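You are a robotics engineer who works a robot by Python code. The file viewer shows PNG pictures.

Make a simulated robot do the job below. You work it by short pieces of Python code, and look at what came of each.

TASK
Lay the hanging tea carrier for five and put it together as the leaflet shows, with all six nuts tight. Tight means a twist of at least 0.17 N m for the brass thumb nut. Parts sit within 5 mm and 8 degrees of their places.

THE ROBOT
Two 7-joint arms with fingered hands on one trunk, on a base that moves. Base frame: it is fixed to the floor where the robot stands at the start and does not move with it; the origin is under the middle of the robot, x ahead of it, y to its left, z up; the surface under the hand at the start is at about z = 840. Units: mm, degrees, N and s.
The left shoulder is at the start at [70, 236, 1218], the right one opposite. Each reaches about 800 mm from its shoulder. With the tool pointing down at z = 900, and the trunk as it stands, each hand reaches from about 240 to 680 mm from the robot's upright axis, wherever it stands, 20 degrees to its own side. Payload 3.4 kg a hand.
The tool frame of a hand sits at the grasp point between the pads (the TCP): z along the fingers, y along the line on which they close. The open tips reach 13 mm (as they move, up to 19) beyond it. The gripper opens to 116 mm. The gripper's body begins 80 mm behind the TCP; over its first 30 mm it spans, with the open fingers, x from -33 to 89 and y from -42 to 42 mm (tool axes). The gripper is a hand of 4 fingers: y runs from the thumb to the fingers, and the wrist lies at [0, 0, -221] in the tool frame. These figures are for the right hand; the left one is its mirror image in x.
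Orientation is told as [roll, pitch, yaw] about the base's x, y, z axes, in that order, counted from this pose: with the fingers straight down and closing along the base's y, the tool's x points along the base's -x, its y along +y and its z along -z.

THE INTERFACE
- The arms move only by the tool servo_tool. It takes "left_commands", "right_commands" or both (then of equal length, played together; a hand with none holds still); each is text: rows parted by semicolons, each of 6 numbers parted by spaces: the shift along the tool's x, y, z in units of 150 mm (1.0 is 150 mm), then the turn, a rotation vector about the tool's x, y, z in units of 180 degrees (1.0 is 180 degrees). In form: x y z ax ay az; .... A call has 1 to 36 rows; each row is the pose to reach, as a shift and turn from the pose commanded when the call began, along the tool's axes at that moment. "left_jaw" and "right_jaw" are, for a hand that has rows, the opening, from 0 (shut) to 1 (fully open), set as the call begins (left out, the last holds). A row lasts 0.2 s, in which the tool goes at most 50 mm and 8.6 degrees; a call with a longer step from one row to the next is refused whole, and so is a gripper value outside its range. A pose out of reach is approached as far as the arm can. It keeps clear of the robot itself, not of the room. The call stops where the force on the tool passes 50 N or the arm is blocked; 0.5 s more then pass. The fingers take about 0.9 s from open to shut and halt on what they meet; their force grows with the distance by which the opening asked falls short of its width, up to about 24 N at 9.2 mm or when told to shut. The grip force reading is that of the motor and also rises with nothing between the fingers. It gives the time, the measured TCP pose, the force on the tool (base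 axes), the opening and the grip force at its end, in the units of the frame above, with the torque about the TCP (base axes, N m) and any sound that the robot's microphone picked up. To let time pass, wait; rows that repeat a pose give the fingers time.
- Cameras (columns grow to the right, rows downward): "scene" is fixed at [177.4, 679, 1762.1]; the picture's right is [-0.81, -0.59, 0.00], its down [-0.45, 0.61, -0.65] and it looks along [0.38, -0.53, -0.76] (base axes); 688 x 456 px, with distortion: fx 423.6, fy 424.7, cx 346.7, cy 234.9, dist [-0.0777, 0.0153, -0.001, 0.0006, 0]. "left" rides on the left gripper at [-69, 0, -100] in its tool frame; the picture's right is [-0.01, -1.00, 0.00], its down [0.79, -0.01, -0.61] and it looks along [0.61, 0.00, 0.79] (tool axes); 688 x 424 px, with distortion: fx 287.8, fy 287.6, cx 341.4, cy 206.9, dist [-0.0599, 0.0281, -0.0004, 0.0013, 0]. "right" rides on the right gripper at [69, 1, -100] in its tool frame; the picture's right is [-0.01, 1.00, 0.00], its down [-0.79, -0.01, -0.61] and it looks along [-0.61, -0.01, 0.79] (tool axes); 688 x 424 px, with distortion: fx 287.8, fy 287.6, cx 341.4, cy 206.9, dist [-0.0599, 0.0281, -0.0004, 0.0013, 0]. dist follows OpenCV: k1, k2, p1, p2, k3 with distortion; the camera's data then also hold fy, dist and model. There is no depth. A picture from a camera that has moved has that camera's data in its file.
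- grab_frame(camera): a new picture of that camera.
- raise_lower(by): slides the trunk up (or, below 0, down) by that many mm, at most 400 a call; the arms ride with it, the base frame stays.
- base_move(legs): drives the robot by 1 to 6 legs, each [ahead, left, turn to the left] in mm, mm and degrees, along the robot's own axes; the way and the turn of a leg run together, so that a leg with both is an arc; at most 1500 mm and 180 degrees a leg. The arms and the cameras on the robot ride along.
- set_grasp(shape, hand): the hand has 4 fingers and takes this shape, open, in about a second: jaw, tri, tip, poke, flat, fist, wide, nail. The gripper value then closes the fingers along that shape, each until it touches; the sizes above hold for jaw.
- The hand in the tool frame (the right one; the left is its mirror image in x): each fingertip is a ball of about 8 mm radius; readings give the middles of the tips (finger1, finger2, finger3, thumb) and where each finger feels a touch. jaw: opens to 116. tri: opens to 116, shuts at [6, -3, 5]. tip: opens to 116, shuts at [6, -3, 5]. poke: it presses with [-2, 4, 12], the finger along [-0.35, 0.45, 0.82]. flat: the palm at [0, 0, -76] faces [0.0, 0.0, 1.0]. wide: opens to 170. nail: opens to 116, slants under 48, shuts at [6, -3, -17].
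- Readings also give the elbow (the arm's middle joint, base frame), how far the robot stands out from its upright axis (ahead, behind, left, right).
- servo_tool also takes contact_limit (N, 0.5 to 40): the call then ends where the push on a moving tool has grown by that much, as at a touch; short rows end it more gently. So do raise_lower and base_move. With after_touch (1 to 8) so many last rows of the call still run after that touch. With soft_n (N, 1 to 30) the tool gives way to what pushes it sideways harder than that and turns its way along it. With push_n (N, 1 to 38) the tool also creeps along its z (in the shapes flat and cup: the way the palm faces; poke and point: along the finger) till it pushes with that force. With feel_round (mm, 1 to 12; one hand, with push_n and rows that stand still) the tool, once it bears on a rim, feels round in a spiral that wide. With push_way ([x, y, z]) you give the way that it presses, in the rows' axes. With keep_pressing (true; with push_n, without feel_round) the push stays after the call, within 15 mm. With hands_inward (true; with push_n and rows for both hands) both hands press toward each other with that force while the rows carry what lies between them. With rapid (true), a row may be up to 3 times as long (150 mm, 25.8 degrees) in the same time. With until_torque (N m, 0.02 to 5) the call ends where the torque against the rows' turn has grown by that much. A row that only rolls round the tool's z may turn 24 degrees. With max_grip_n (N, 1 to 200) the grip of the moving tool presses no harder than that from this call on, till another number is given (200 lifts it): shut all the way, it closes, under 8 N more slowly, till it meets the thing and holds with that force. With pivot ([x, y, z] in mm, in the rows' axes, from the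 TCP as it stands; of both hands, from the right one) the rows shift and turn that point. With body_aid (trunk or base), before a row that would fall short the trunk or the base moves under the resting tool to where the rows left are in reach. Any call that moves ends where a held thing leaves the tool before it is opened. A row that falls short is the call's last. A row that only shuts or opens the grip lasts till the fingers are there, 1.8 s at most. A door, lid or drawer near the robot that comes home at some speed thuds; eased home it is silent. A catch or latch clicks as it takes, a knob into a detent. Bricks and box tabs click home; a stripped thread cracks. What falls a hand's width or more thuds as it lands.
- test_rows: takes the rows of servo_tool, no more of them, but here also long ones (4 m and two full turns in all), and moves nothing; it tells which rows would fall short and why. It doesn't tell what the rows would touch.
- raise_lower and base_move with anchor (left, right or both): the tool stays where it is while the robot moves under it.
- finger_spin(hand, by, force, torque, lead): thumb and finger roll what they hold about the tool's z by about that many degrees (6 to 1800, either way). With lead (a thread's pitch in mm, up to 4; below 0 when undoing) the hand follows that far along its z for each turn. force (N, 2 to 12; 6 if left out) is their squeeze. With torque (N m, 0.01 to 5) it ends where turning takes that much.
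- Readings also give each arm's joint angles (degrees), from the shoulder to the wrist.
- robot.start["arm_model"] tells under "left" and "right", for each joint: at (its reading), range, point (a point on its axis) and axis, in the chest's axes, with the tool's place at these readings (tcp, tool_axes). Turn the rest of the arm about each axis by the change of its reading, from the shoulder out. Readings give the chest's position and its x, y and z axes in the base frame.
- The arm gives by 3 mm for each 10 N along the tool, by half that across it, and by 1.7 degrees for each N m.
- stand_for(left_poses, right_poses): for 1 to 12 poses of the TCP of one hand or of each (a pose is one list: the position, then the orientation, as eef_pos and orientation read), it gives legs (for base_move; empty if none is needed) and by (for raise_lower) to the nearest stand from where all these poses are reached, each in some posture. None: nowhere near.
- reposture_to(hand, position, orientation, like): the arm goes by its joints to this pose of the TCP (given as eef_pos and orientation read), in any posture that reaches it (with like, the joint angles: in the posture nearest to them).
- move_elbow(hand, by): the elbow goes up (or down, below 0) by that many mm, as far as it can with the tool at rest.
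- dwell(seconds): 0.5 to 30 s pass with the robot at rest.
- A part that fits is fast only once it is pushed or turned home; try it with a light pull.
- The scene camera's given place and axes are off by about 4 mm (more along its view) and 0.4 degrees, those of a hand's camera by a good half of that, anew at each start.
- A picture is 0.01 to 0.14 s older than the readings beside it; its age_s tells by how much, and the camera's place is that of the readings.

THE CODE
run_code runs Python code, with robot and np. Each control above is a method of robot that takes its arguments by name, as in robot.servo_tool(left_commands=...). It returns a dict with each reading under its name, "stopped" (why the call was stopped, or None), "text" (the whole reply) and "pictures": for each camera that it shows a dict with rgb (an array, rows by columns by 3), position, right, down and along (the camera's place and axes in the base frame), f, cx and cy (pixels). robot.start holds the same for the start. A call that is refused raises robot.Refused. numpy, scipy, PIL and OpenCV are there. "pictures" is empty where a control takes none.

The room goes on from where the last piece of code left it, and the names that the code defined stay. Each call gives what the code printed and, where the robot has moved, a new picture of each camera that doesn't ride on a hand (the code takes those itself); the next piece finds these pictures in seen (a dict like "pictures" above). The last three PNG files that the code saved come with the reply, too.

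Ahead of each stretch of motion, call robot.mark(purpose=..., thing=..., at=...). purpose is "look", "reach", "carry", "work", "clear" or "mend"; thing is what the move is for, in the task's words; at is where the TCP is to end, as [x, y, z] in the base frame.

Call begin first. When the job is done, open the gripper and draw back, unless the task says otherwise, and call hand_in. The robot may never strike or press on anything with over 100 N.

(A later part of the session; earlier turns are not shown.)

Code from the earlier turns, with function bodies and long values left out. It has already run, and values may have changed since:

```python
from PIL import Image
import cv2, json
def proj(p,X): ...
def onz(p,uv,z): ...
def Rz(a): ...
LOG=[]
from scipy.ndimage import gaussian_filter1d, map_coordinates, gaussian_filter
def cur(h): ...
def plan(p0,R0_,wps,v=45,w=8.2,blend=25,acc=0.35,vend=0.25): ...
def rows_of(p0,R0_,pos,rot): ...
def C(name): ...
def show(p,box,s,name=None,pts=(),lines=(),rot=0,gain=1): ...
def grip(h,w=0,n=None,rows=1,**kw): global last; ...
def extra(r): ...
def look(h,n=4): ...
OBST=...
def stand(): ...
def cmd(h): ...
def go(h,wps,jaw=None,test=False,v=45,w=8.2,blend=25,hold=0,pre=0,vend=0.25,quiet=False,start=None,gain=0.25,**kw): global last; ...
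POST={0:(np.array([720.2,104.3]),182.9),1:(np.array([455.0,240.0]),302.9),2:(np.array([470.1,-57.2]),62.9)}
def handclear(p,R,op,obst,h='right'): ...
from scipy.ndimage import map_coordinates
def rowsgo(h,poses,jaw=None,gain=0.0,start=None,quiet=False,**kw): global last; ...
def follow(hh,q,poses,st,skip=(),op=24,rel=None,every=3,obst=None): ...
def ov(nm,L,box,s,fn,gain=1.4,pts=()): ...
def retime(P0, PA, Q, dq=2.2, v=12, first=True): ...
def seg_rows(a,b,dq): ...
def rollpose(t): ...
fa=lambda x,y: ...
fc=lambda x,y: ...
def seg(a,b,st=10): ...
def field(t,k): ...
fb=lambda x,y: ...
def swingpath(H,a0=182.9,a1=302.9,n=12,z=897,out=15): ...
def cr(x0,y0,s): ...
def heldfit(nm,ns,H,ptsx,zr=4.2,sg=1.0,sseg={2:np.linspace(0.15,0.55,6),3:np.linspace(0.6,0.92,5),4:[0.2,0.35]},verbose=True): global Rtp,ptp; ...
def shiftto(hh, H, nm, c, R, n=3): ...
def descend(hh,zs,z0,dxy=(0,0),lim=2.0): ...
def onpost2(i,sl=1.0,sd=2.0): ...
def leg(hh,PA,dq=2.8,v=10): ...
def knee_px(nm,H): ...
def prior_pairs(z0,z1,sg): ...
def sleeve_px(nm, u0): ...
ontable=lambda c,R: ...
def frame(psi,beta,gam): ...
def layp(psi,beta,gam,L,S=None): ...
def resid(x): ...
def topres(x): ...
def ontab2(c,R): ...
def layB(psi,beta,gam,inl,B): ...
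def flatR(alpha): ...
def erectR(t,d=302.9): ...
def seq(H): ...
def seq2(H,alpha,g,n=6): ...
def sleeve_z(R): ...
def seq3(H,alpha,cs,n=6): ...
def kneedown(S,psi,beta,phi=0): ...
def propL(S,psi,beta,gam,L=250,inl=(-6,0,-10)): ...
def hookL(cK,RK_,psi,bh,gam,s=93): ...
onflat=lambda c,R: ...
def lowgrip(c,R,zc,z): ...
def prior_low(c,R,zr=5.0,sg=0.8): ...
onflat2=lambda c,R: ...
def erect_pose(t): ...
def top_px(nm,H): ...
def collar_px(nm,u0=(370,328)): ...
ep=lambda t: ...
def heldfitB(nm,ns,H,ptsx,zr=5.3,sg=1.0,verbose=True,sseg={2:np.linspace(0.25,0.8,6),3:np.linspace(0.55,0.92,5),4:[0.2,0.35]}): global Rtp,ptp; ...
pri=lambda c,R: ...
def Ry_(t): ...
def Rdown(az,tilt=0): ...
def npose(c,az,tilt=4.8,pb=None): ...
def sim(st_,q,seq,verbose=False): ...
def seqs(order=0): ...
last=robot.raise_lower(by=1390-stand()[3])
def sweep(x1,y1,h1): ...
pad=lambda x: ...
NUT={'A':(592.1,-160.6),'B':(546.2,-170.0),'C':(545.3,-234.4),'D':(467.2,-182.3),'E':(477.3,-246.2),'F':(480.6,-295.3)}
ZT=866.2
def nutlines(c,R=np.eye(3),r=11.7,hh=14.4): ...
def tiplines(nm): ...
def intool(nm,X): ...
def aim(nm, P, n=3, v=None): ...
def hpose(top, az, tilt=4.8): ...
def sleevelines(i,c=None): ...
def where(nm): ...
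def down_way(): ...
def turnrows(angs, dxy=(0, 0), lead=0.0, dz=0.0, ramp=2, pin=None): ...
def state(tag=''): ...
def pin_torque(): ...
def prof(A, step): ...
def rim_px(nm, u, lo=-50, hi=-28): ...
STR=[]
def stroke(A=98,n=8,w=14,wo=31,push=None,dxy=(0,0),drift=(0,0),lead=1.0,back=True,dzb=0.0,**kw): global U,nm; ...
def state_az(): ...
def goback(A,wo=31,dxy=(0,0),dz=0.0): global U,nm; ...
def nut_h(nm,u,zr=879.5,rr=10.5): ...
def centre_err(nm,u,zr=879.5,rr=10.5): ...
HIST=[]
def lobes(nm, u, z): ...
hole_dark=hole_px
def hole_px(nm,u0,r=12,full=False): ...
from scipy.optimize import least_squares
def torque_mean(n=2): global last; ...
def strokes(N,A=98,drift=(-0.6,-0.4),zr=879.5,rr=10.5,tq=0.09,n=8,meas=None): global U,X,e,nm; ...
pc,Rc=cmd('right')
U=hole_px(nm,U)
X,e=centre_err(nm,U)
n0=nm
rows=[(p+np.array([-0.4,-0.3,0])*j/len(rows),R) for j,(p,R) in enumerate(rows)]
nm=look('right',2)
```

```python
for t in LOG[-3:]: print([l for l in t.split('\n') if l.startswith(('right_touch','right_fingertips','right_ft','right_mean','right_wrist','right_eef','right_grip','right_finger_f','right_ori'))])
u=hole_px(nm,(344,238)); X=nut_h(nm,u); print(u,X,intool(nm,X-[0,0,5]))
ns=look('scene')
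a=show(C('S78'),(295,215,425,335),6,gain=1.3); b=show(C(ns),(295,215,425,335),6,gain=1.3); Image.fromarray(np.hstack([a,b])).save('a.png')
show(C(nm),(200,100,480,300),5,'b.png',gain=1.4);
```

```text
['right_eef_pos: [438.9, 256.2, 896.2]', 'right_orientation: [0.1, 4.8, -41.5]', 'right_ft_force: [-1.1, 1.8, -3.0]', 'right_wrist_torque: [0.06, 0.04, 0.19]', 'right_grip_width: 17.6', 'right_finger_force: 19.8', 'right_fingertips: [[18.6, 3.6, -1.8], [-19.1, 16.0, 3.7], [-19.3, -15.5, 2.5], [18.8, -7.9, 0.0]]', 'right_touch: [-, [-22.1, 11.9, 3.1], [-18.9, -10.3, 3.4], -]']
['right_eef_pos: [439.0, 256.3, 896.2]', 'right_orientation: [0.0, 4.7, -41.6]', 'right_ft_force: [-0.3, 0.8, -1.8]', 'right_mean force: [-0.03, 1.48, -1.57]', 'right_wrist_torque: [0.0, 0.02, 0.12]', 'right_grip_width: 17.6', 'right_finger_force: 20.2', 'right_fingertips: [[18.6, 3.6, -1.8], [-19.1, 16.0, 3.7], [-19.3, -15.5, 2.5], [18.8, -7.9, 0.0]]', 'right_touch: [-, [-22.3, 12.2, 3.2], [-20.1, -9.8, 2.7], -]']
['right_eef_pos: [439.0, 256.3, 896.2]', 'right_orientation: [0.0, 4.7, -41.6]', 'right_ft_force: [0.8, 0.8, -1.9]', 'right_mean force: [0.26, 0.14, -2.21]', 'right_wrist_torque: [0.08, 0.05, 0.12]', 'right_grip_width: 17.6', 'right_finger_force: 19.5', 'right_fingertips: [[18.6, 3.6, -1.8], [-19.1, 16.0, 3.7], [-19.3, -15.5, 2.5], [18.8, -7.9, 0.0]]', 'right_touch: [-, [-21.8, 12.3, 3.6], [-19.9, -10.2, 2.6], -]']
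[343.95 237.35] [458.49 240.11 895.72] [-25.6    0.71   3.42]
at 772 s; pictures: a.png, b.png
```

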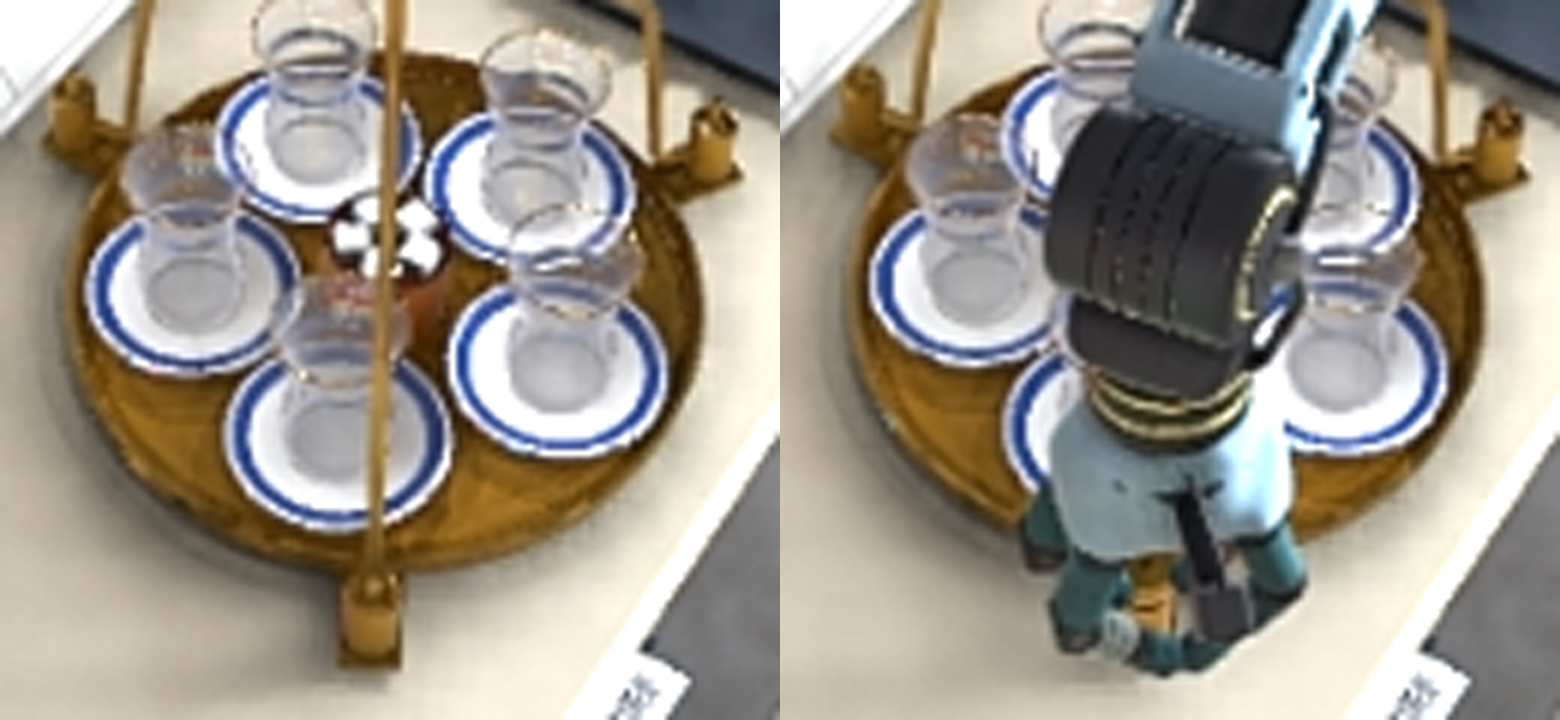

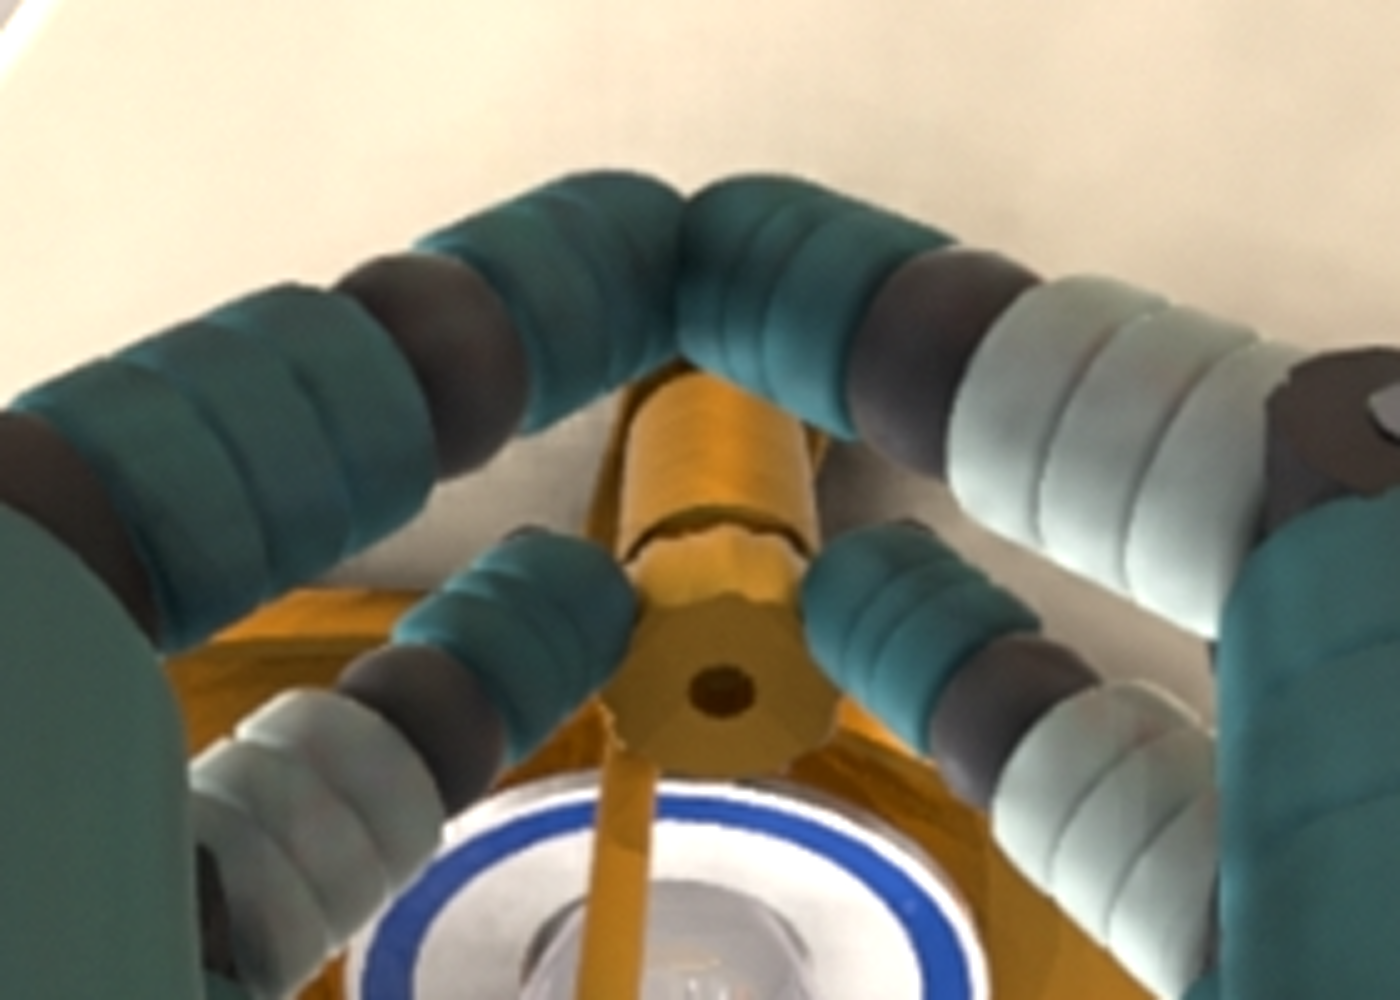

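```python
robot.mark(purpose='mend',thing='re-centre the pinch on the first thumb nut',at=npose((458,240,890.5),150)[0].round().tolist())
grip('right',32,rows=1)
nm=look('right'); U=hole_px(nm,(344,237)); X,e=centre_err(nm,U); print(U,X,e)
L_=[]
for k,u0 in (('R151',(340,225)),('R153',(340,227)),(n0,(340,225)),(nm,U)):
    uu=hole_px(k,u0); L_.append(np.clip(lobes(k,uu,895.8)*1.6,0,255).transpose(1,0,2))
Image.fromarray(cv2.resize(np.vstack(L_).astype(np.uint8),None,fx=8,fy=4,interpolation=cv2.INTER_CUBIC)).save('a.png')
show(C(nm),(300,160,385,270),11,'b.png',gain=1.7);
```

```text
t 773.7 stopped None base [116.2, 116.5, 18.6] chest z 1390.9
right [440.0, 256.0, 897.2] [-0.1, 4.7, -41.7] F [0.0, 0.1, 0.6] T [-0.01, -0.01, 0.02] w 32.0 g 0.0 q [58.1, 11.2, -103.9, 83.9, -118.1, 65.3, -128.4]
  >> stops so far: 1
  tips [[18.5, 24.2, 4.7], [-19.9, 24.4, 5.2], [-18.3, -23.8, 5.2], [19.0, -23.8, 3.9]] {}
[343.94 236.11] [459.22 239.69 895.88] [ 6.46 -3.21 -0.29]
at 774 s; pictures: scene, a.png, b.png
```

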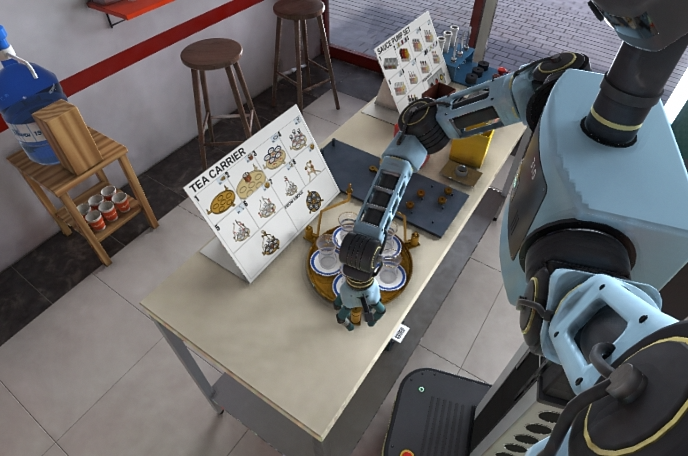

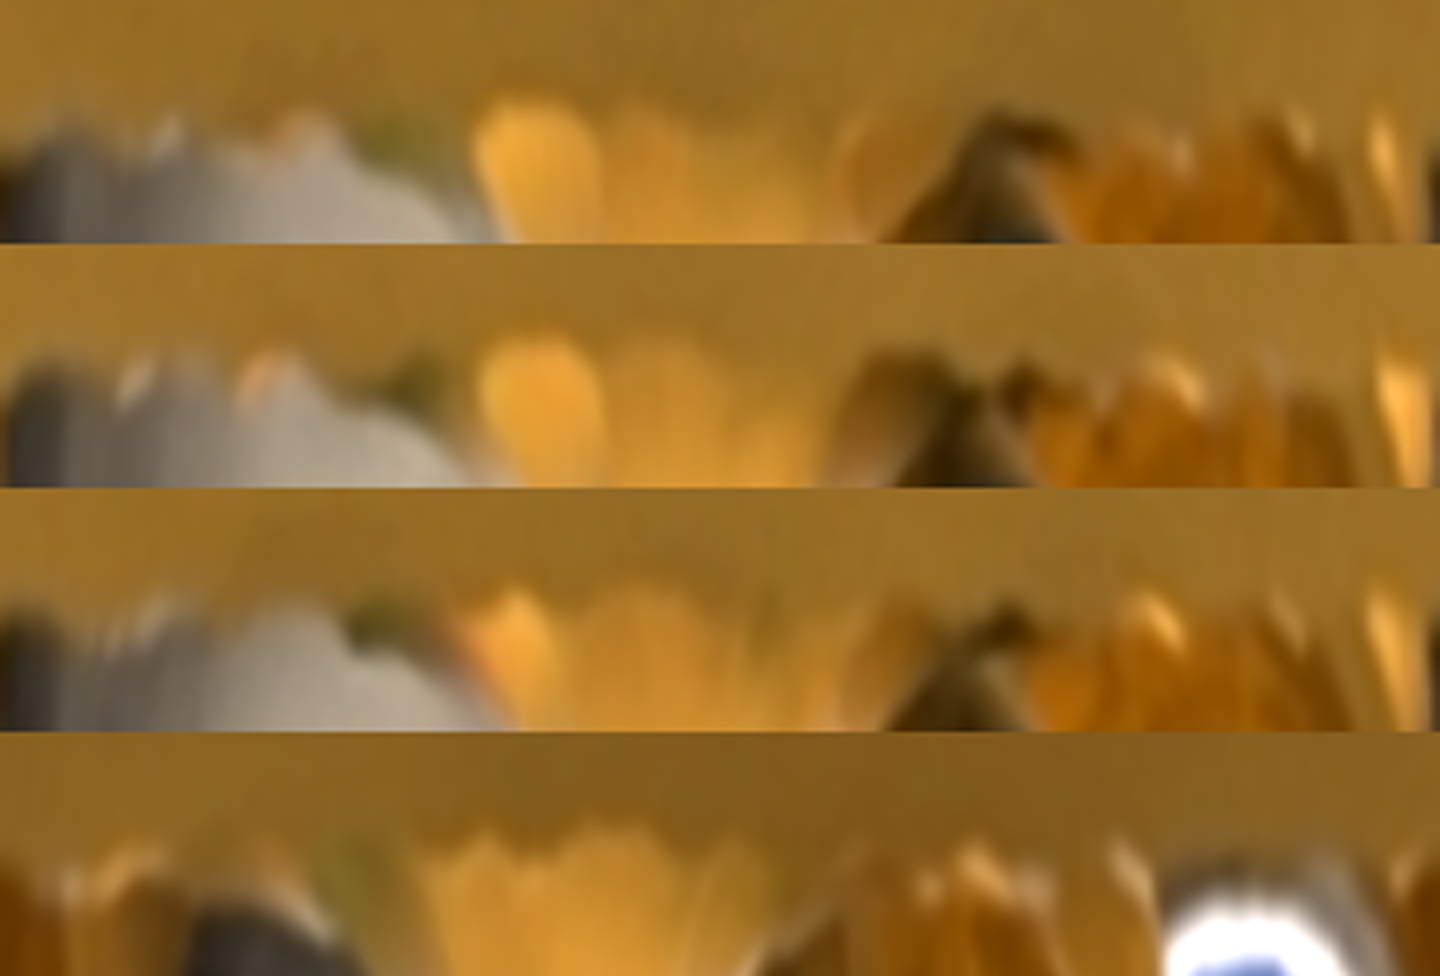

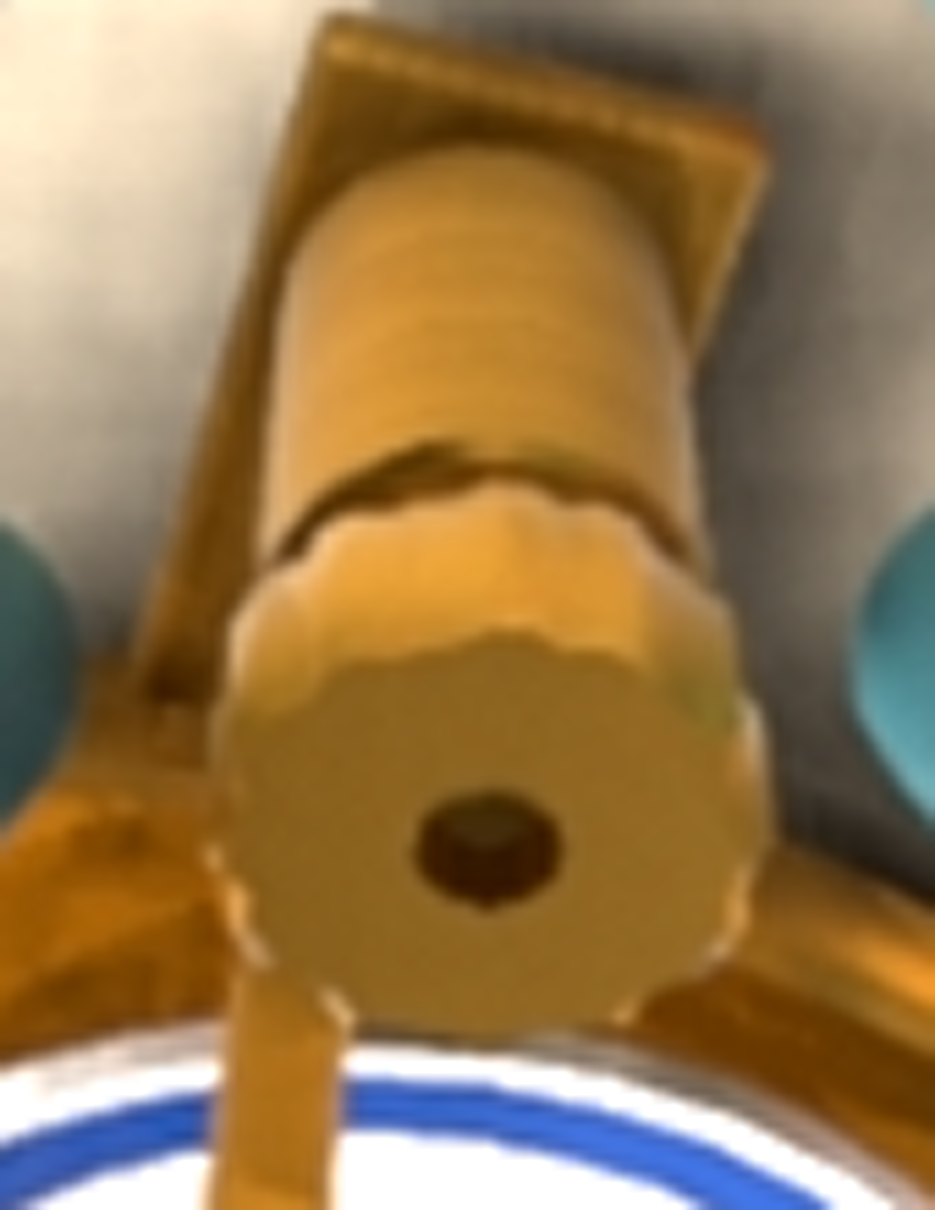

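```python
def phase(nm,u,z):
    P=lobes(nm,u,z); face=np.median(P[:,:8].reshape(-1,3),0); d=np.linalg.norm(P-P[:,:10].mean(1,keepdims=True),axis=2); rr=np.arange(8,14.01,0.1); R_=[];W_=[]
    for row in d:
        lv=row[38:50].mean(); k=np.argmax(row>max(8,0.45*lv)); R_.append(rr[k]); W_.append(min(lv,40)/40 if 9.8<rr[k]<12.8 else 0)
    R_=np.array(R_); W_=np.array(W_); th=np.radians(np.arange(0,360,2.)); best=[]
    for m in (10,11,12,13,14):
        A_=np.c_[np.ones_like(th),np.cos(th),np.sin(th),np.cos(2*th),np.sin(2*th),np.cos(m*th),np.sin(m*th)]; s=np.linalg.lstsq(A_*W_[:,None],R_*W_,rcond=None)[0]; best.append((m,round(np.hypot(*s[-2:]),2),round(np.degrees(np.arctan2(s[-1],s[-2]))/m%(360/m),1)))
    return best
for k in STR[-21::2]+[n0,nm]:
    uu=hole_px(k,U if k==nm else (340,225)); print(k,phase(k,uu,895.8))
pc,Rc=cmd('right'); rowsgo('right',turnrows([-3,-8,-12,-12],dxy=e[:2],dz=e[2],ramp=3),quiet=True); state('moved')
nm=look('right'); U=hole_px(nm,(340,225)); X,e=centre_err(nm,U); print(U,X,e,phase(nm,U,895.8))
```

```text
R135 [(10, np.float64(0.03), np.float64(2.2)), (11, np.float64(0.06), np.float64(13.0)), (12, np.float64(0.23), np.float64(28.5)), (13, np.float64(0.07), np.float64(0.8)), (14, np.float64(0.04), np.float64(9.8))]
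R137 [(10, np.float64(0.11), np.float64(3.2)), (11, np.float64(0.03), np.float64(24.3)), (12, np.float64(0.21), np.float64(5.9)), (13, np.float64(0.04), np.float64(6.0)), (14, np.float64(0.02), np.float64(23.2))]
R139 [(10, np.float64(0.06), np.float64(7.8)), (11, np.float64(0.03), np.float64(32.1)), (12, np.float64(0.23), np.float64(1.8)), (13, np.float64(0.09), np.float64(5.3)), (14, np.float64(0.03), np.float64(6.0))]
R141 [(10, np.float64(0.03), np.float64(32.9)), (11, np.float64(0.05), np.float64(2.1)), (12, np.float64(0.24), np.float64(9.6)), (13, np.float64(0.08), np.float64(11.9)), (14, np.float64(0.05), np.float64(10.4))]
R143 [(10, np.float64(0.12), np.float64(4.3)), (11, np.float64(0.11), np.float64(5.2)), (12, np.float64(0.24), np.float64(5.2)), (13, np.float64(0.06), np.float64(8.4)), (14, np.float64(0.03), np.float64(0.6))]
R145 [(10, np.float64(0.03), np.float64(18.4)), (11, np.float64(0.08), np.float64(21.1)), (12, np.float64(0.24), np.float64(1.1)), (13, np.float64(0.1), np.float64(1.5)), (14, np.float64(0.02), np.float64(23.9))]
R147 [(10, np.float64(0.07), np.float64(1.3)), (11, np.float64(0.05), np.float64(27.0)), (12, np.float64(0.23), np.float64(0.7)), (13, np.float64(0.08), np.float64(4.8)), (14, np.float64(0.01), np.float64(1.1))]
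R149 [(10, np.float64(0.11), np.float64(9.6)), (11, np.float64(0.04), np.float64(2.0)), (12, np.float64(0.24), np.float64(27.6)), (13, np.float64(0.02), np.float64(3.4)), (14, np.float64(0.03), np.float64(0.7))]
R151 [(10, np.float64(0.03), np.float64(10.6)), (11, np.float64(0.08), np.float64(2.2)), (12, np.float64(0.24), np.float64(28.6)), (13, np.float64(0.15), np.float64(5.1)), (14, np.float64(0.05), np.float64(4.2))]
R153 [(10, np.float64(0.05), np.float64(15.9)), (11, np.float64(0.1), np.float64(16.9)), (12, np.float64(0.24), np.float64(29.9)), (13, np.float64(0.13), np.float64(0.1)), (14, np.float64(0.02), np.float64(1.3))]
R155 [(10, np.float64(0.04), np.float64(35.0)), (11, np.float64(0.02), np.float64(13.3)), (12, np.float64(0.25), np.float64(24.8)), (13, np.float64(0.07), np.float64(25.2)), (14, np.float64(0.04), np.float64(5.5))]
R156 [(10, np.float64(0.03), np.float64(24.2)), (11, np.float64(0.08), np.float64(12.3)), (12, np.float64(0.23), np.float64(26.0)), (13, np.float64(0.13), np.float64(26.1)), (14, np.float64(0.02), np.float64(5.4))]
R158 [(10, np.float64(0.17), np.float64(21.3)), (11, np.float64(0.09), np.float64(10.0)), (12, np.float64(0.19), np.float64(19.3)), (13, np.float64(0.11), np.float64(23.2)), (14, np.float64(0.04), np.float64(7.9))]
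moved t 775.1 pin [457.4 238.5 891.1] az 150.0 F [0.1, 0.5, -0.2] mean None T [-0.03, 0.02, 0.01] g 0.1 w 32.3 [] |  
[342.03 224.47] [458.94 239.81 896.21] [0.48 0.99 0.05] [(10, np.float64(0.1), np.float64(24.1)), (11, np.float64(0.06), np.float64(30.8)), (12, np.float64(0.18), np.float64(18.5)), (13, np.float64(0.04), np.float64(15.9)), (14, np.float64(0.06), np.float64(5.9))]
at 775 s; pictures: scene
```

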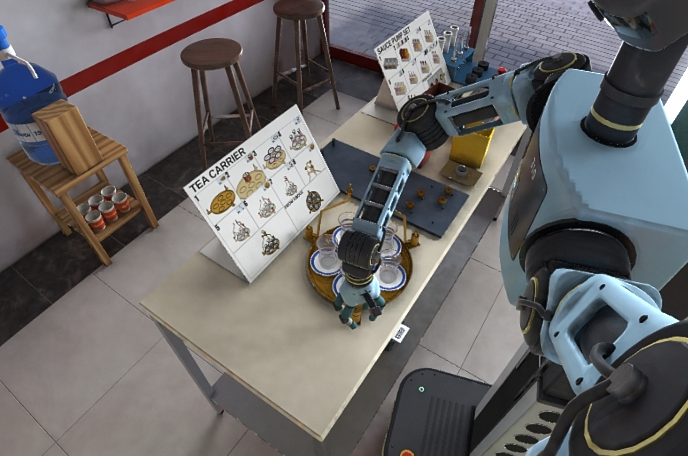

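```python
robot.mark(purpose='work',thing='tighten the first thumb nut',at=npose((459,240,890.5),130)[0].round().tolist())
def report(tag):
    global nm
    T=pin_torque(); nm=look('right',2); u=hole_px(nm,U); p,R=cur('right'); F=np.array(last.get('right_mean force') or last['right_ft_force'])
    print(tag,'az',round(state_az(),1),'Tpin',round(T,3),'Tz',last['right_wrist_torque'][2],'F tool',(R.T@F).round(1),'hole',u,'phase',phase(nm,u,895.8)[2][1:],'g',last['right_finger_force'],[t for t in (last.get('right_touch') or []) if t],last['stopped'] or '',last.get('sound',''))
    return T,u
grip('right',0,n=200,rows=4); T,u0=report('gripped')
for k in range(8):
    rowsgo('right',turnrows([2.5,4,4,4],lead=1.0),quiet=True); T,u=report(k)
    if T>0.25 or abs(u[1]-224)>4.5: break
show(C(nm),(290,160,395,270),9,'b.png',gain=1.7);
```

```text
t 777.3 stopped None base [116.1, 116.5, 18.6] chest z 1389.7
right [441.9, 249.2, 896.8] [-0.2, 4.9, -30.0] F [-2.5, 1.0, -0.6] T [0.05, 0.03, 0.01] w 5.2 g 23.9 q [59.6, 11.6, -105.4, 83.8, -115.6, 64.5, -140.9]
  >> stops so far: 1
  tips [[18.9, 5.5, 4.0], [-18.5, 16.6, 3.5], [-18.8, -16.7, 4.1], [18.2, -3.6, 2.9]] {'right_touch': [None, [-20.6, 11.9, 3.5], [-19.5, -12.5, 3.9], None]}
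gripped az 150.0 Tpin 0.013 Tz 0.01 F tool [ 0.6 -0.1  0.3] hole [341.56 228.54] phase (np.float64(0.21), np.float64(19.5)) g 23.9 [[-20.6, 11.9, 3.5], [-19.5, -12.5, 3.9]]  
0 az 146.3 Tpin 0.061 Tz 0.06 F tool [1.7 0.1 1.6] hole [341.23 227.91] phase (np.float64(0.22), np.float64(18.1)) g 23.9 [[-18.4, 13.0, 4.1], [-19.9, -12.7, 4.4]]  
1 az 142.2 Tpin 0.071 Tz 0.07 F tool [ 0.3 -0.   1.4] hole [341.3  227.31] phase (np.float64(0.3), np.float64(19.9)) g 24.2 [[-17.6, 11.7, 3.2], [-19.9, -12.4, 3.8]]  
2 az 138.4 Tpin 0.109 Tz 0.1 F tool [ 0.3 -0.5  2. ] hole [341.58 226.83] phase (np.float64(0.33), np.float64(18.7)) g 24.0 [[-17.3, 12.1, 4.3], [-19.1, -11.3, 3.6]]  
3 az 134.3 Tpin 0.09 Tz 0.07 F tool [ 0.4 -1.1  0.4] hole [341.71 226.05] phase (np.float64(0.35), np.float64(15.7)) g 23.9 [[-17.5, 12.6, 4.0], [-18.7, -11.1, 3.7]]  
4 az 130.5 Tpin 0.151 Tz 0.13 F tool [-0.5 -1.2  1.5] hole [341.37 226.5 ] phase (np.float64(0.31), np.float64(13.3)) g 23.6 [[-18.1, 10.5, 4.4], [-18.7, -11.9, 4.2]]  
5 az 126.7 Tpin 0.184 Tz 0.17 F tool [-0.4 -0.8  1.2] hole [341.49 225.66] phase (np.float64(0.26), np.float64(12.2)) g 24.2 [[-18.8, 10.6, 3.8], [-18.9, -12.1, 3.9]]  
6 az 122.5 Tpin 0.24 Tz 0.21 F tool [ 0.  -1.6 -0.1] hole [341.3  225.24] phase (np.float64(0.15), np.float64(9.1)) g 24.2 [[-19.7, 10.0, 4.2], [-18.4, -11.5, 3.7]]  
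7 az 118.7 Tpin 0.281 Tz 0.25 F tool [ 0.4 -1.7 -1.4] hole [341.17 224.8 ] phase (np.float64(0.06), np.float64(7.3)) g 24.0 [[-18.4, 11.6, 4.0], [-18.2, -12.8, 4.1]]
at 785 s; pictures: scene, b.png
```

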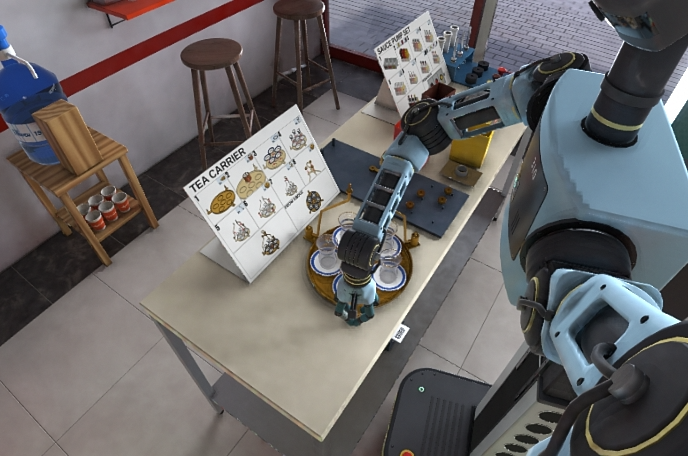

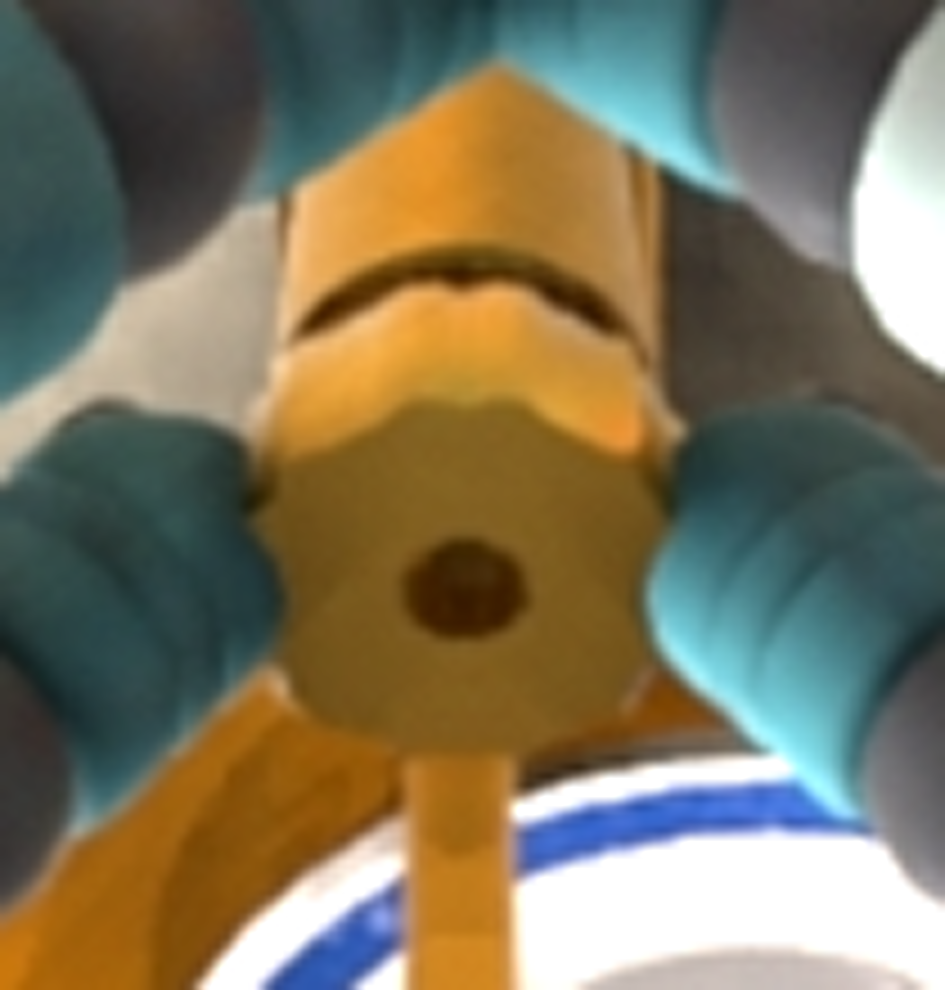

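```python
print(torque_mean(2).round(3))
robot.mark(purpose='clear',thing='first thumb nut',at=npose((459,240,955),110)[0].round().tolist())
grip('right',32,rows=1)
nm=look('right'); U=hole_px(nm,(341,225)); X,e=centre_err(nm,U); print(U,X,e,phase(nm,U,895.8)[2])
show(C(nm),(290,140,395,270),8,'b.png',gain=1.5); ns=look('scene')
a=show(C('S78'),(295,175,425,335),6,gain=1.3); b=show(C(ns),(295,175,425,335),6,gain=1.3); Image.fromarray(np.hstack([a,b])).save('a.png')
```

```text
[0.28 0.28 0.26]
t 787.0 stopped None base [116.2, 116.5, 18.6] chest z 1391.5
right [451.0, 255.1, 895.6] [0.0, 4.8, -61.7] F [0.5, -0.6, 0.7] T [0.03, -0.03, 0.0] w 32.1 g 0.0 q [56.5, 12.4, -101.6, 83.6, -120.8, 65.4, -110.0]
  >> stops so far: 1
  tips [[18.6, 23.1, 5.0], [-19.4, 25.3, 5.0], [-19.5, -26.0, 4.7], [19.5, -23.5, 4.9]] {}
[340.04 225.65] [459.81 238.74 894.77] [ 0.37 -0.31  0.22] (12, np.float64(0.23), np.float64(13.3))
at 787 s; pictures: scene, b.png, a.png
```

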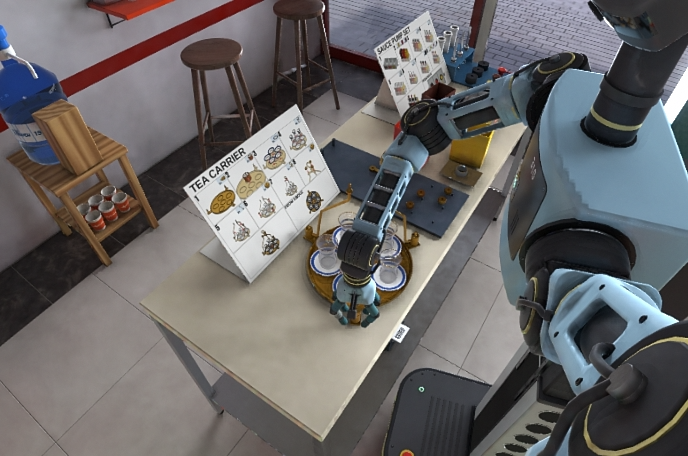

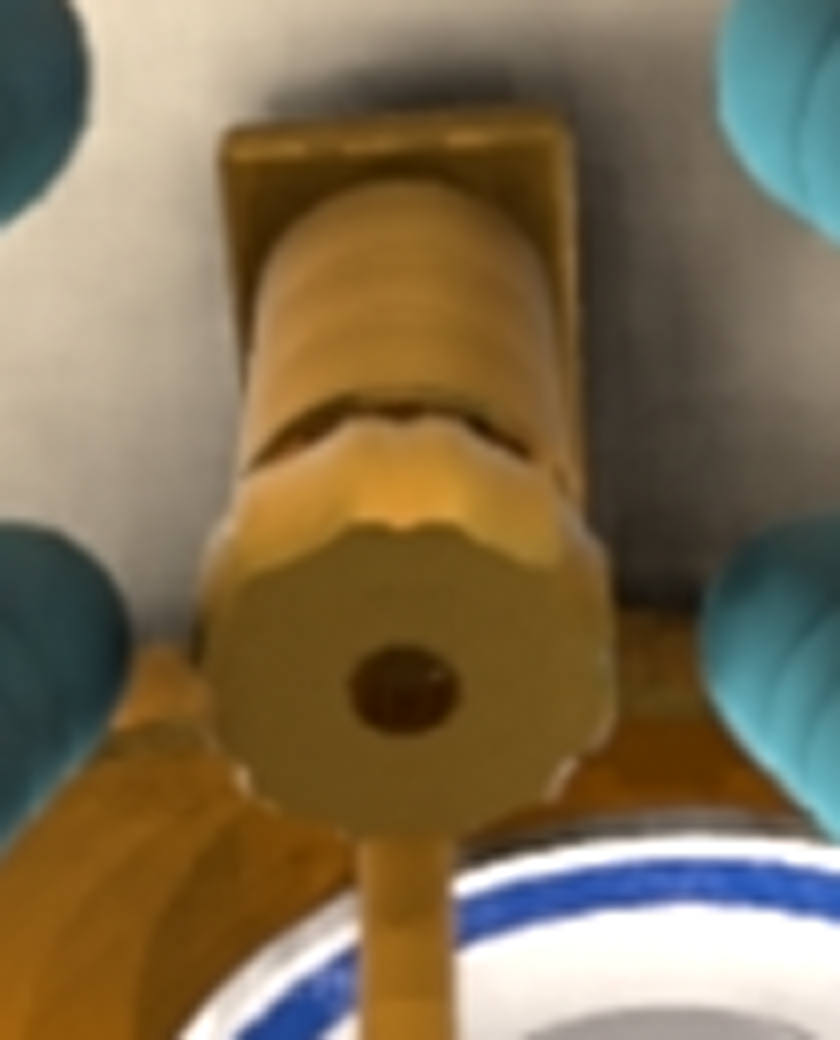

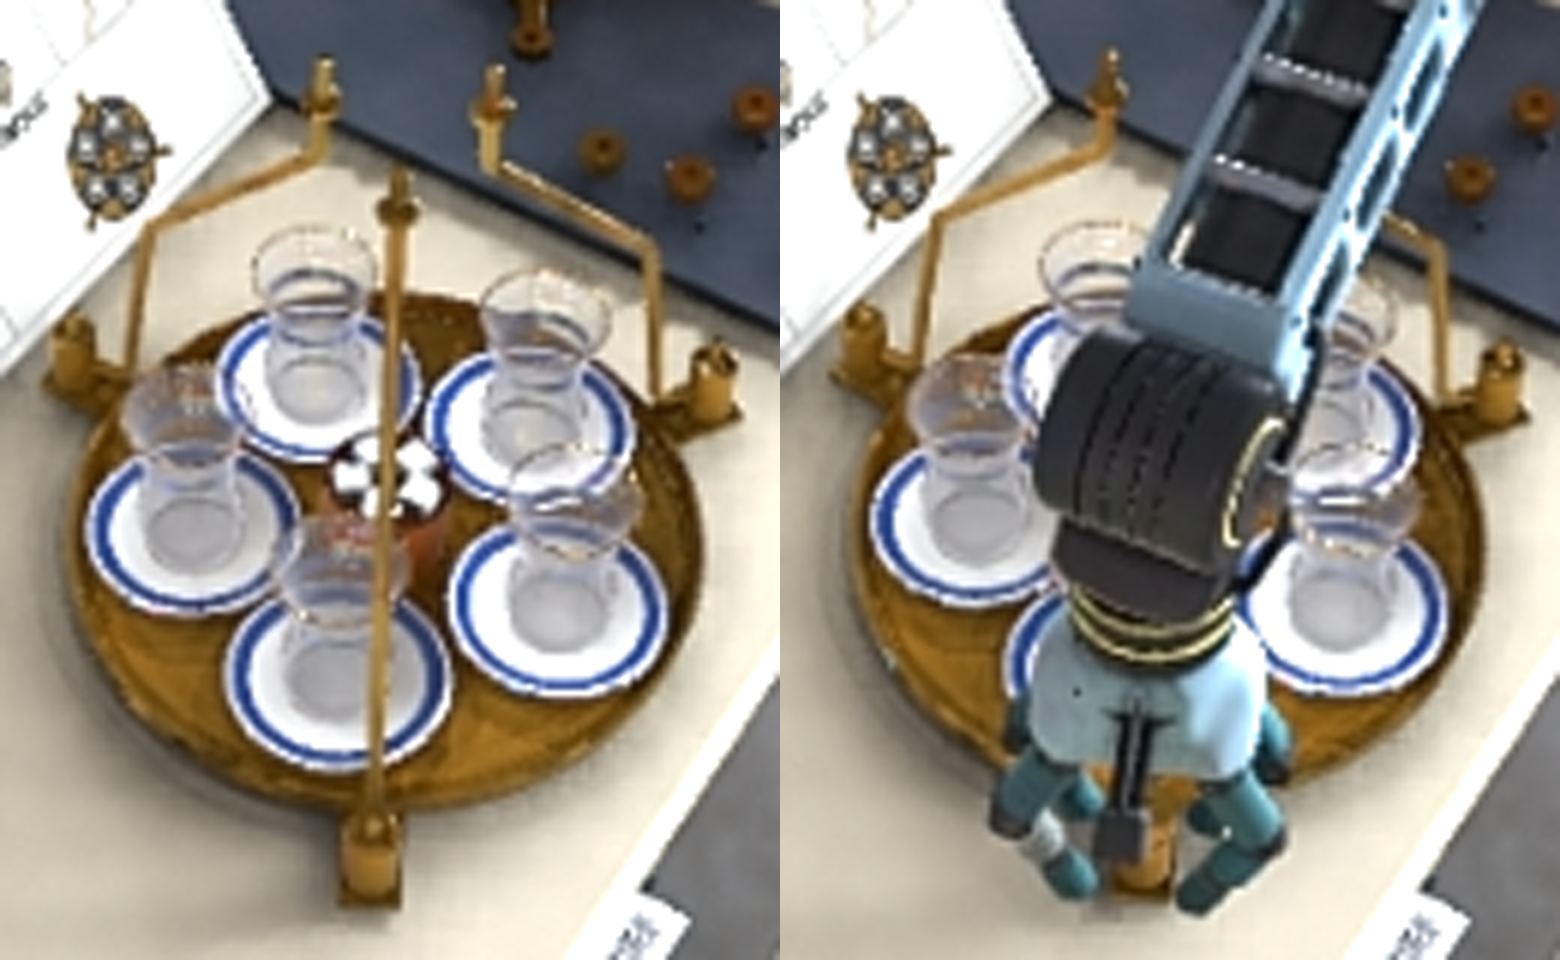

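```python
POST0={k:(np.array(v[0],float),v[1]) for k,v in POST.items()}; OBST0={k:v.copy() for k,v in OBST.items()}; TC0=np.array([548.3,95.9])
def track(n0,n1,X,hw=5,sr=6):
    a=C(n0).get('flt',C(n0)['rgb']).astype(np.float32); b=C(n1).get('flt',C(n1)['rgb']).astype(np.float32); u=proj(C(n0),X); S_=6
    A=cv2.resize(cv2.getRectSubPix(a,(2*hw+1,2*hw+1),(float(u[0]),float(u[1]))),None,fx=S_,fy=S_,interpolation=cv2.INTER_CUBIC)
    B=cv2.resize(cv2.getRectSubPix(b,(2*(hw+sr)+1,2*(hw+sr)+1),(float(u[0]),float(u[1]))),None,fx=S_,fy=S_,interpolation=cv2.INTER_CUBIC)
    M=cv2.matchTemplate(B,A,cv2.TM_CCOEFF_NORMED); _,mx,_,l=cv2.minMaxLoc(M); return u+np.array(l)/S_-sr,mx
def trayfit(ns,sr=6,verbose=True):
    F_=[(*POST0[0][0],860),(*POST0[2][0],860),(*POST0[1][0],852)]
    for g in [(460.6,91.2),(524.8,14),(619.1,50.1),(613.5,150.3),(517.2,176.4)]:
        d=np.array(g)-TC0; a0=np.arctan2(d[1],d[0])
        for da in (-0.9,0,0.9): F_.append((*(np.array(g)+43*np.array([np.cos(a0+da),np.sin(a0+da)])),858))
    F_=np.array(F_); O=[]
    for X_ in F_:
        u,s=track('S78',ns,X_,hw=7,sr=sr)
        if s>0.85: O.append((X_,u,s))
    def mv(x,X_): return np.r_[TC0+x[:2]+Rz(x[2])[:2,:2]@(X_[:2]-TC0),X_[2]]
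    s=least_squares(lambda x:np.concatenate([proj(C(ns),mv(x,X_))-u for X_,u,_ in O]),[0,0,0],loss='soft_l1',f_scale=0.2)
    if verbose: print(len(O),'features; shift',s.x[:2].round(2),'turn',s.x[2].round(2),'rms',np.sqrt(np.mean(s.fun**2)).round(2))
    return s.x
def settray(x):
    Rr=Rz(x[2]); mv=lambda P_:(np.asarray(P_)-[*TC0,0])@Rr.T+[*(TC0+x[:2]),0]
    for k in POST0: POST[k]=(mv([*POST0[k][0],0])[:2],POST0[k][1]+x[2])
    for k in ('g1','g2','g3','g4','g5','pot','P0','P1','P2'): OBST[k]=mv(OBST0[k])
    print({k:(v[0].round(1),round(v[1],1)) for k,v in POST.items()})
TX=trayfit(ns); settray(TX)
for tilt in (4.8,7):
    print('post 0 tilt',tilt,[(ph,handclear(*npose((*POST[0][0],890.5),POST[0][1]-180+ph,tilt),31,OBST)[0]) for ph in (-50,-40,-20,0,20,40,50)])
# leaflet's foot as the hand camera saw it
L_=OBST['leaf1']; print(L_[(abs(L_[:,1]-100)<12)&(L_[:,2]<900)].round(1))
ov('R105',[np.array([[758,-103,845],[742,317,845.]]),np.linspace([758,-103,845],[742,317,845.],30)],(200,220,420,380),6,'a.png',1.2);
```

```text
11 features; shift [ 0.52 -3.39] turn -1.21 rms 0.15
{0: (array([720.9,  97.3]), np.float64(181.7)), 1: (array([458.6, 238.6]), np.float64(301.7)), 2: (array([467.4, -58.9]), np.float64(61.7))}
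post 0 tilt 4.8 [(-50, (4, 'leaf1', 'dist')), (-40, (2, 'leaf1', 'dist')), (-20, (3, 'leaf1', 'dist')), (0, (8, 'leaf1', 'dist')), (20, (3, 'leaf1', 'dist')), (40, (2, 'leaf1', 'dist')), (50, (3, 'leaf1', 'dist'))]
post 0 tilt 7 [(-50, (5, 'leaf1', 'dist')), (-40, (3, 'leaf1', 'dist')), (-20, (4, 'leaf1', 'dist')), (0, (8, 'leaf1', 'dist')), (20, (3, 'leaf1', 'dist')), (40, (3, 'leaf1', 'dist')), (50, (4, 'leaf1', 'dist'))]
[[750.  107.  845. ]
 [750.4  97.  845. ]
 [755.1 107.2 853.9]
 [755.5  97.2 853.9]
 [760.2 107.3 862.9]
 [760.5  97.3 862.9]
 [765.3 107.5 871.8]
 [765.6  97.5 871.8]
 [770.3 107.7 880.7]
 [770.7  97.7 880.7]
 [775.6 102.7 889.7]
 [776.   92.5 889.7]
 [780.7 102.9 898.6]
 [781.1  92.7 898.6]]
at 787 s; pictures: a.png
```

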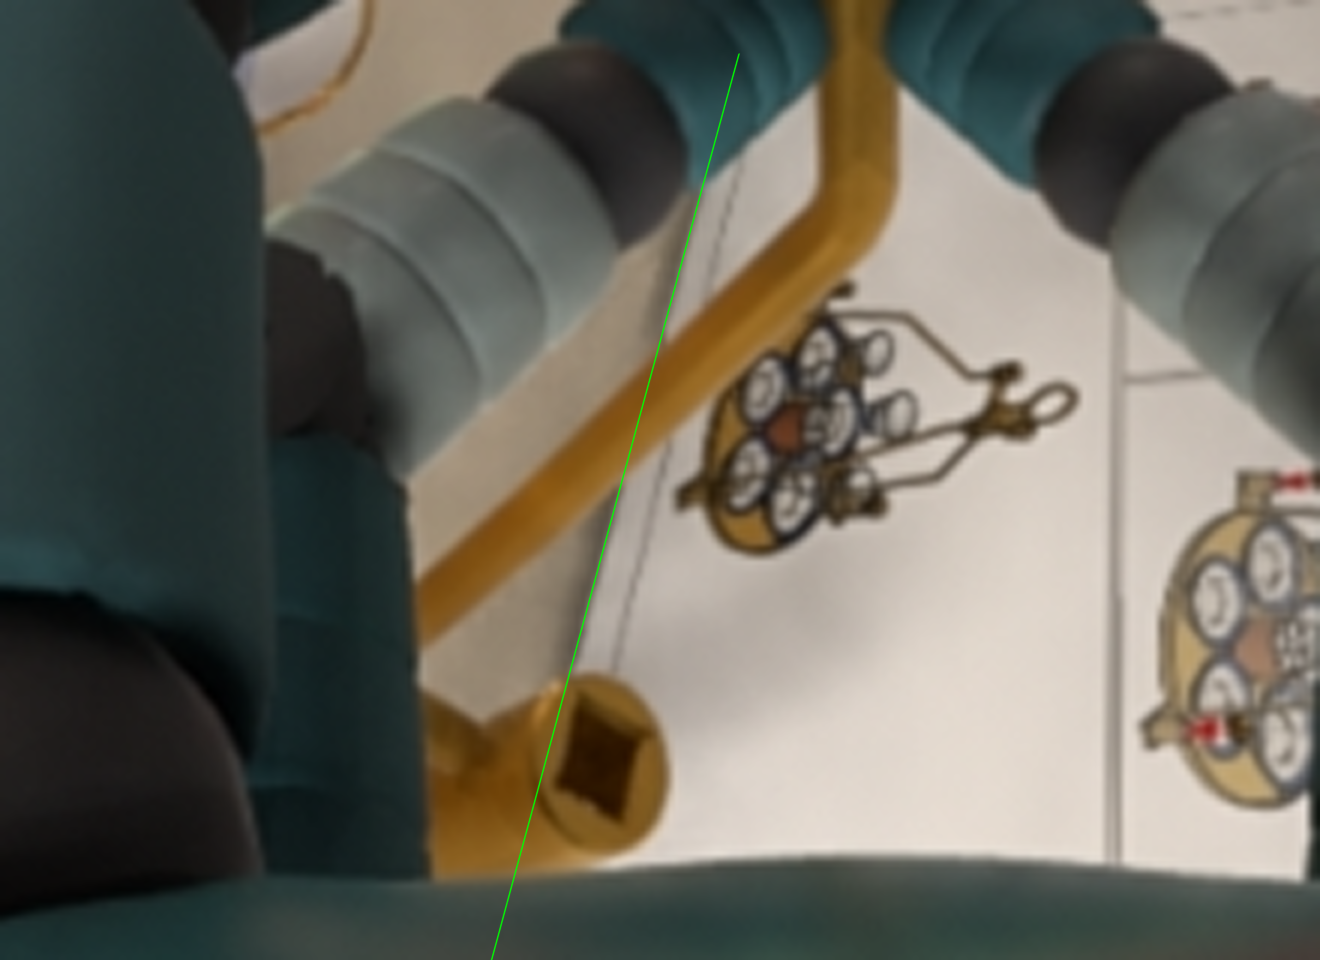

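```python
robot.mark(purpose='reach',thing='second thumb nut',at=npose((*NUT['A'],ZT-5),55)[0].round().tolist())
Wn=[npose((*(POST[1][0]+[-3,4]),925),118),npose((432,228,958),122),npose((394,130,968),122),npose((396,0,966),112),npose((440,-105,950),95),npose((540,-160,925),70),npose((*NUT['A'],ZT+30),55),npose((*NUT['A'],ZT+14),55)]
pos,rot=plan(*cmd('right'),Wn,32,7,vend=0.15); Q,_=follow('right',np.array(last['right_joint angles']),list(zip(pos,rot)),stand(),(),32,every=2)
t=robot.test_rows(right_commands=rows_of(*cmd('right'),pos,rot))['text']; print(len(pos),t)
```

```text
0 [449. 257. 907.] [  57.   12. -101.   85. -120.   67. -109.] e 0 sw -13 (17, 'P1', 'dist') 
2 [429. 247. 954.] [  61.   16. -100.   98. -119.   73. -105.] e 0 sw -13 (38, 'P1', 'dist') 
4 [403. 193. 969.] [  62.   26. -102.  113. -123.   74. -100.] e 0 sw -12 (29, 'P1', 'prox') 
6 [385. 132. 974.] [  61.   38. -106.  126. -128.   74.  -97.] e 0 sw -11 (36, 'g3', 'dist') 
8 [387.  68. 973.] [  61.   53. -109.  135. -133.   70.  -97.] e 0 sw -7 (29, 'g3', 'dist') 
10 [395.   5. 970.] [  60.   69. -113.  139. -137.   64. -100.] e 0 sw 1 (38, 'P2', 'prox') 
12 [422. -52. 961.] [  61.   82. -113.  136. -134.   56. -105.] e 0 sw 14 (25, 'P2', 'prox') 
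14 [462. -99. 951.] [  62.   88. -112.  129. -126.   49. -108.] e 0 sw 22 (49, 'P2', 'dist') 
16 [ 517. -127.  938.] [  63.   86. -111.  117. -116.   46. -107.] e 0 sw 24 (63, 'P2', 'dist') 
18 [ 572. -144.  918.] [  64.   79. -109.  103. -108.   43. -103.] e 0 sw 26 (64, 'hub', 'prox') 
20 [ 602. -145.  891.] [  62.   72. -109.   92. -103.   40.  -99.] e 0 sw 27 (40, 'hub', 'prox') 
21 [ 603. -145.  886.] [  61.   71. -109.   91. -103.   40.  -99.] e 0 sw 28 (39, 'hub', 'prox') 
22 every row is in reach
right fingertips at the last pose, as now bent (base frame): [[630.0, -145.0, 884.0], [610.0, -177.0, 880.0], [569.0, -148.0, 880.0], [592.0, -117.0, 883.0]]
at 787 s; pictures: scene
```

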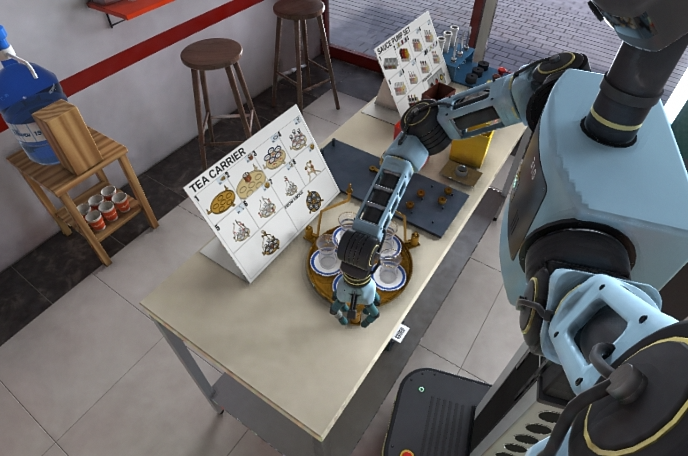

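```python
assert t.startswith('every'); rowsgo('right',list(zip(pos,rot)),jaw=33)
def nut_on_mat(key):
    global nm
    nm=look('right'); X_=np.array([*NUT[key],ZT]); u=hole_dark(nm,proj(C(nm),X_),r=12); Xo=onz(C(nm),u,ZT); NUT[key]=tuple(Xo[:2]); print(nm,u,Xo,'pinch in tool',intool(nm,Xo-[0,0,5]).round(2)); return Xo,u
def lower_on(key,az):
    Xo,u=nut_on_mat(key); go('right',[aim(nm,npose((*NUT[key],ZT-5),az))],v=8,gain=0,contact_limit=4,quiet=True); print(last['stopped'])
    Xo,u=nut_on_mat(key); ov(nm,nutlines(Xo,r=12,hh=10),(240,100,450,280),5,'a.png',1.6); return Xo,u
Xo,u=lower_on('A',55)
```

```text
t 792.9 stopped None base [116.2, 116.5, 18.6] chest z 1391.8
right [599.2, -146.5, 887.7] [-0.2, 4.8, -125.5] F [-0.5, 0.1, -0.4] T [-0.02, -0.04, 0.05] w 33.2 g 0.1 q [59.9, 71.7, -107.5, 91.7, -103.5, 40.1, -99.2]
  >> stops so far: 1
  err [-3.54 -1.09  1.33]
R170 [345.32 199.08] [ 591.77 -160.42  866.2 ] pinch in tool [-18.21   1.71  23.91]
None
R171 [338.38 225.91] [ 593.1 -161.2  866.2] pinch in tool [-19.13  -1.78   4.21]
at 795 s; pictures: scene, a.png
```

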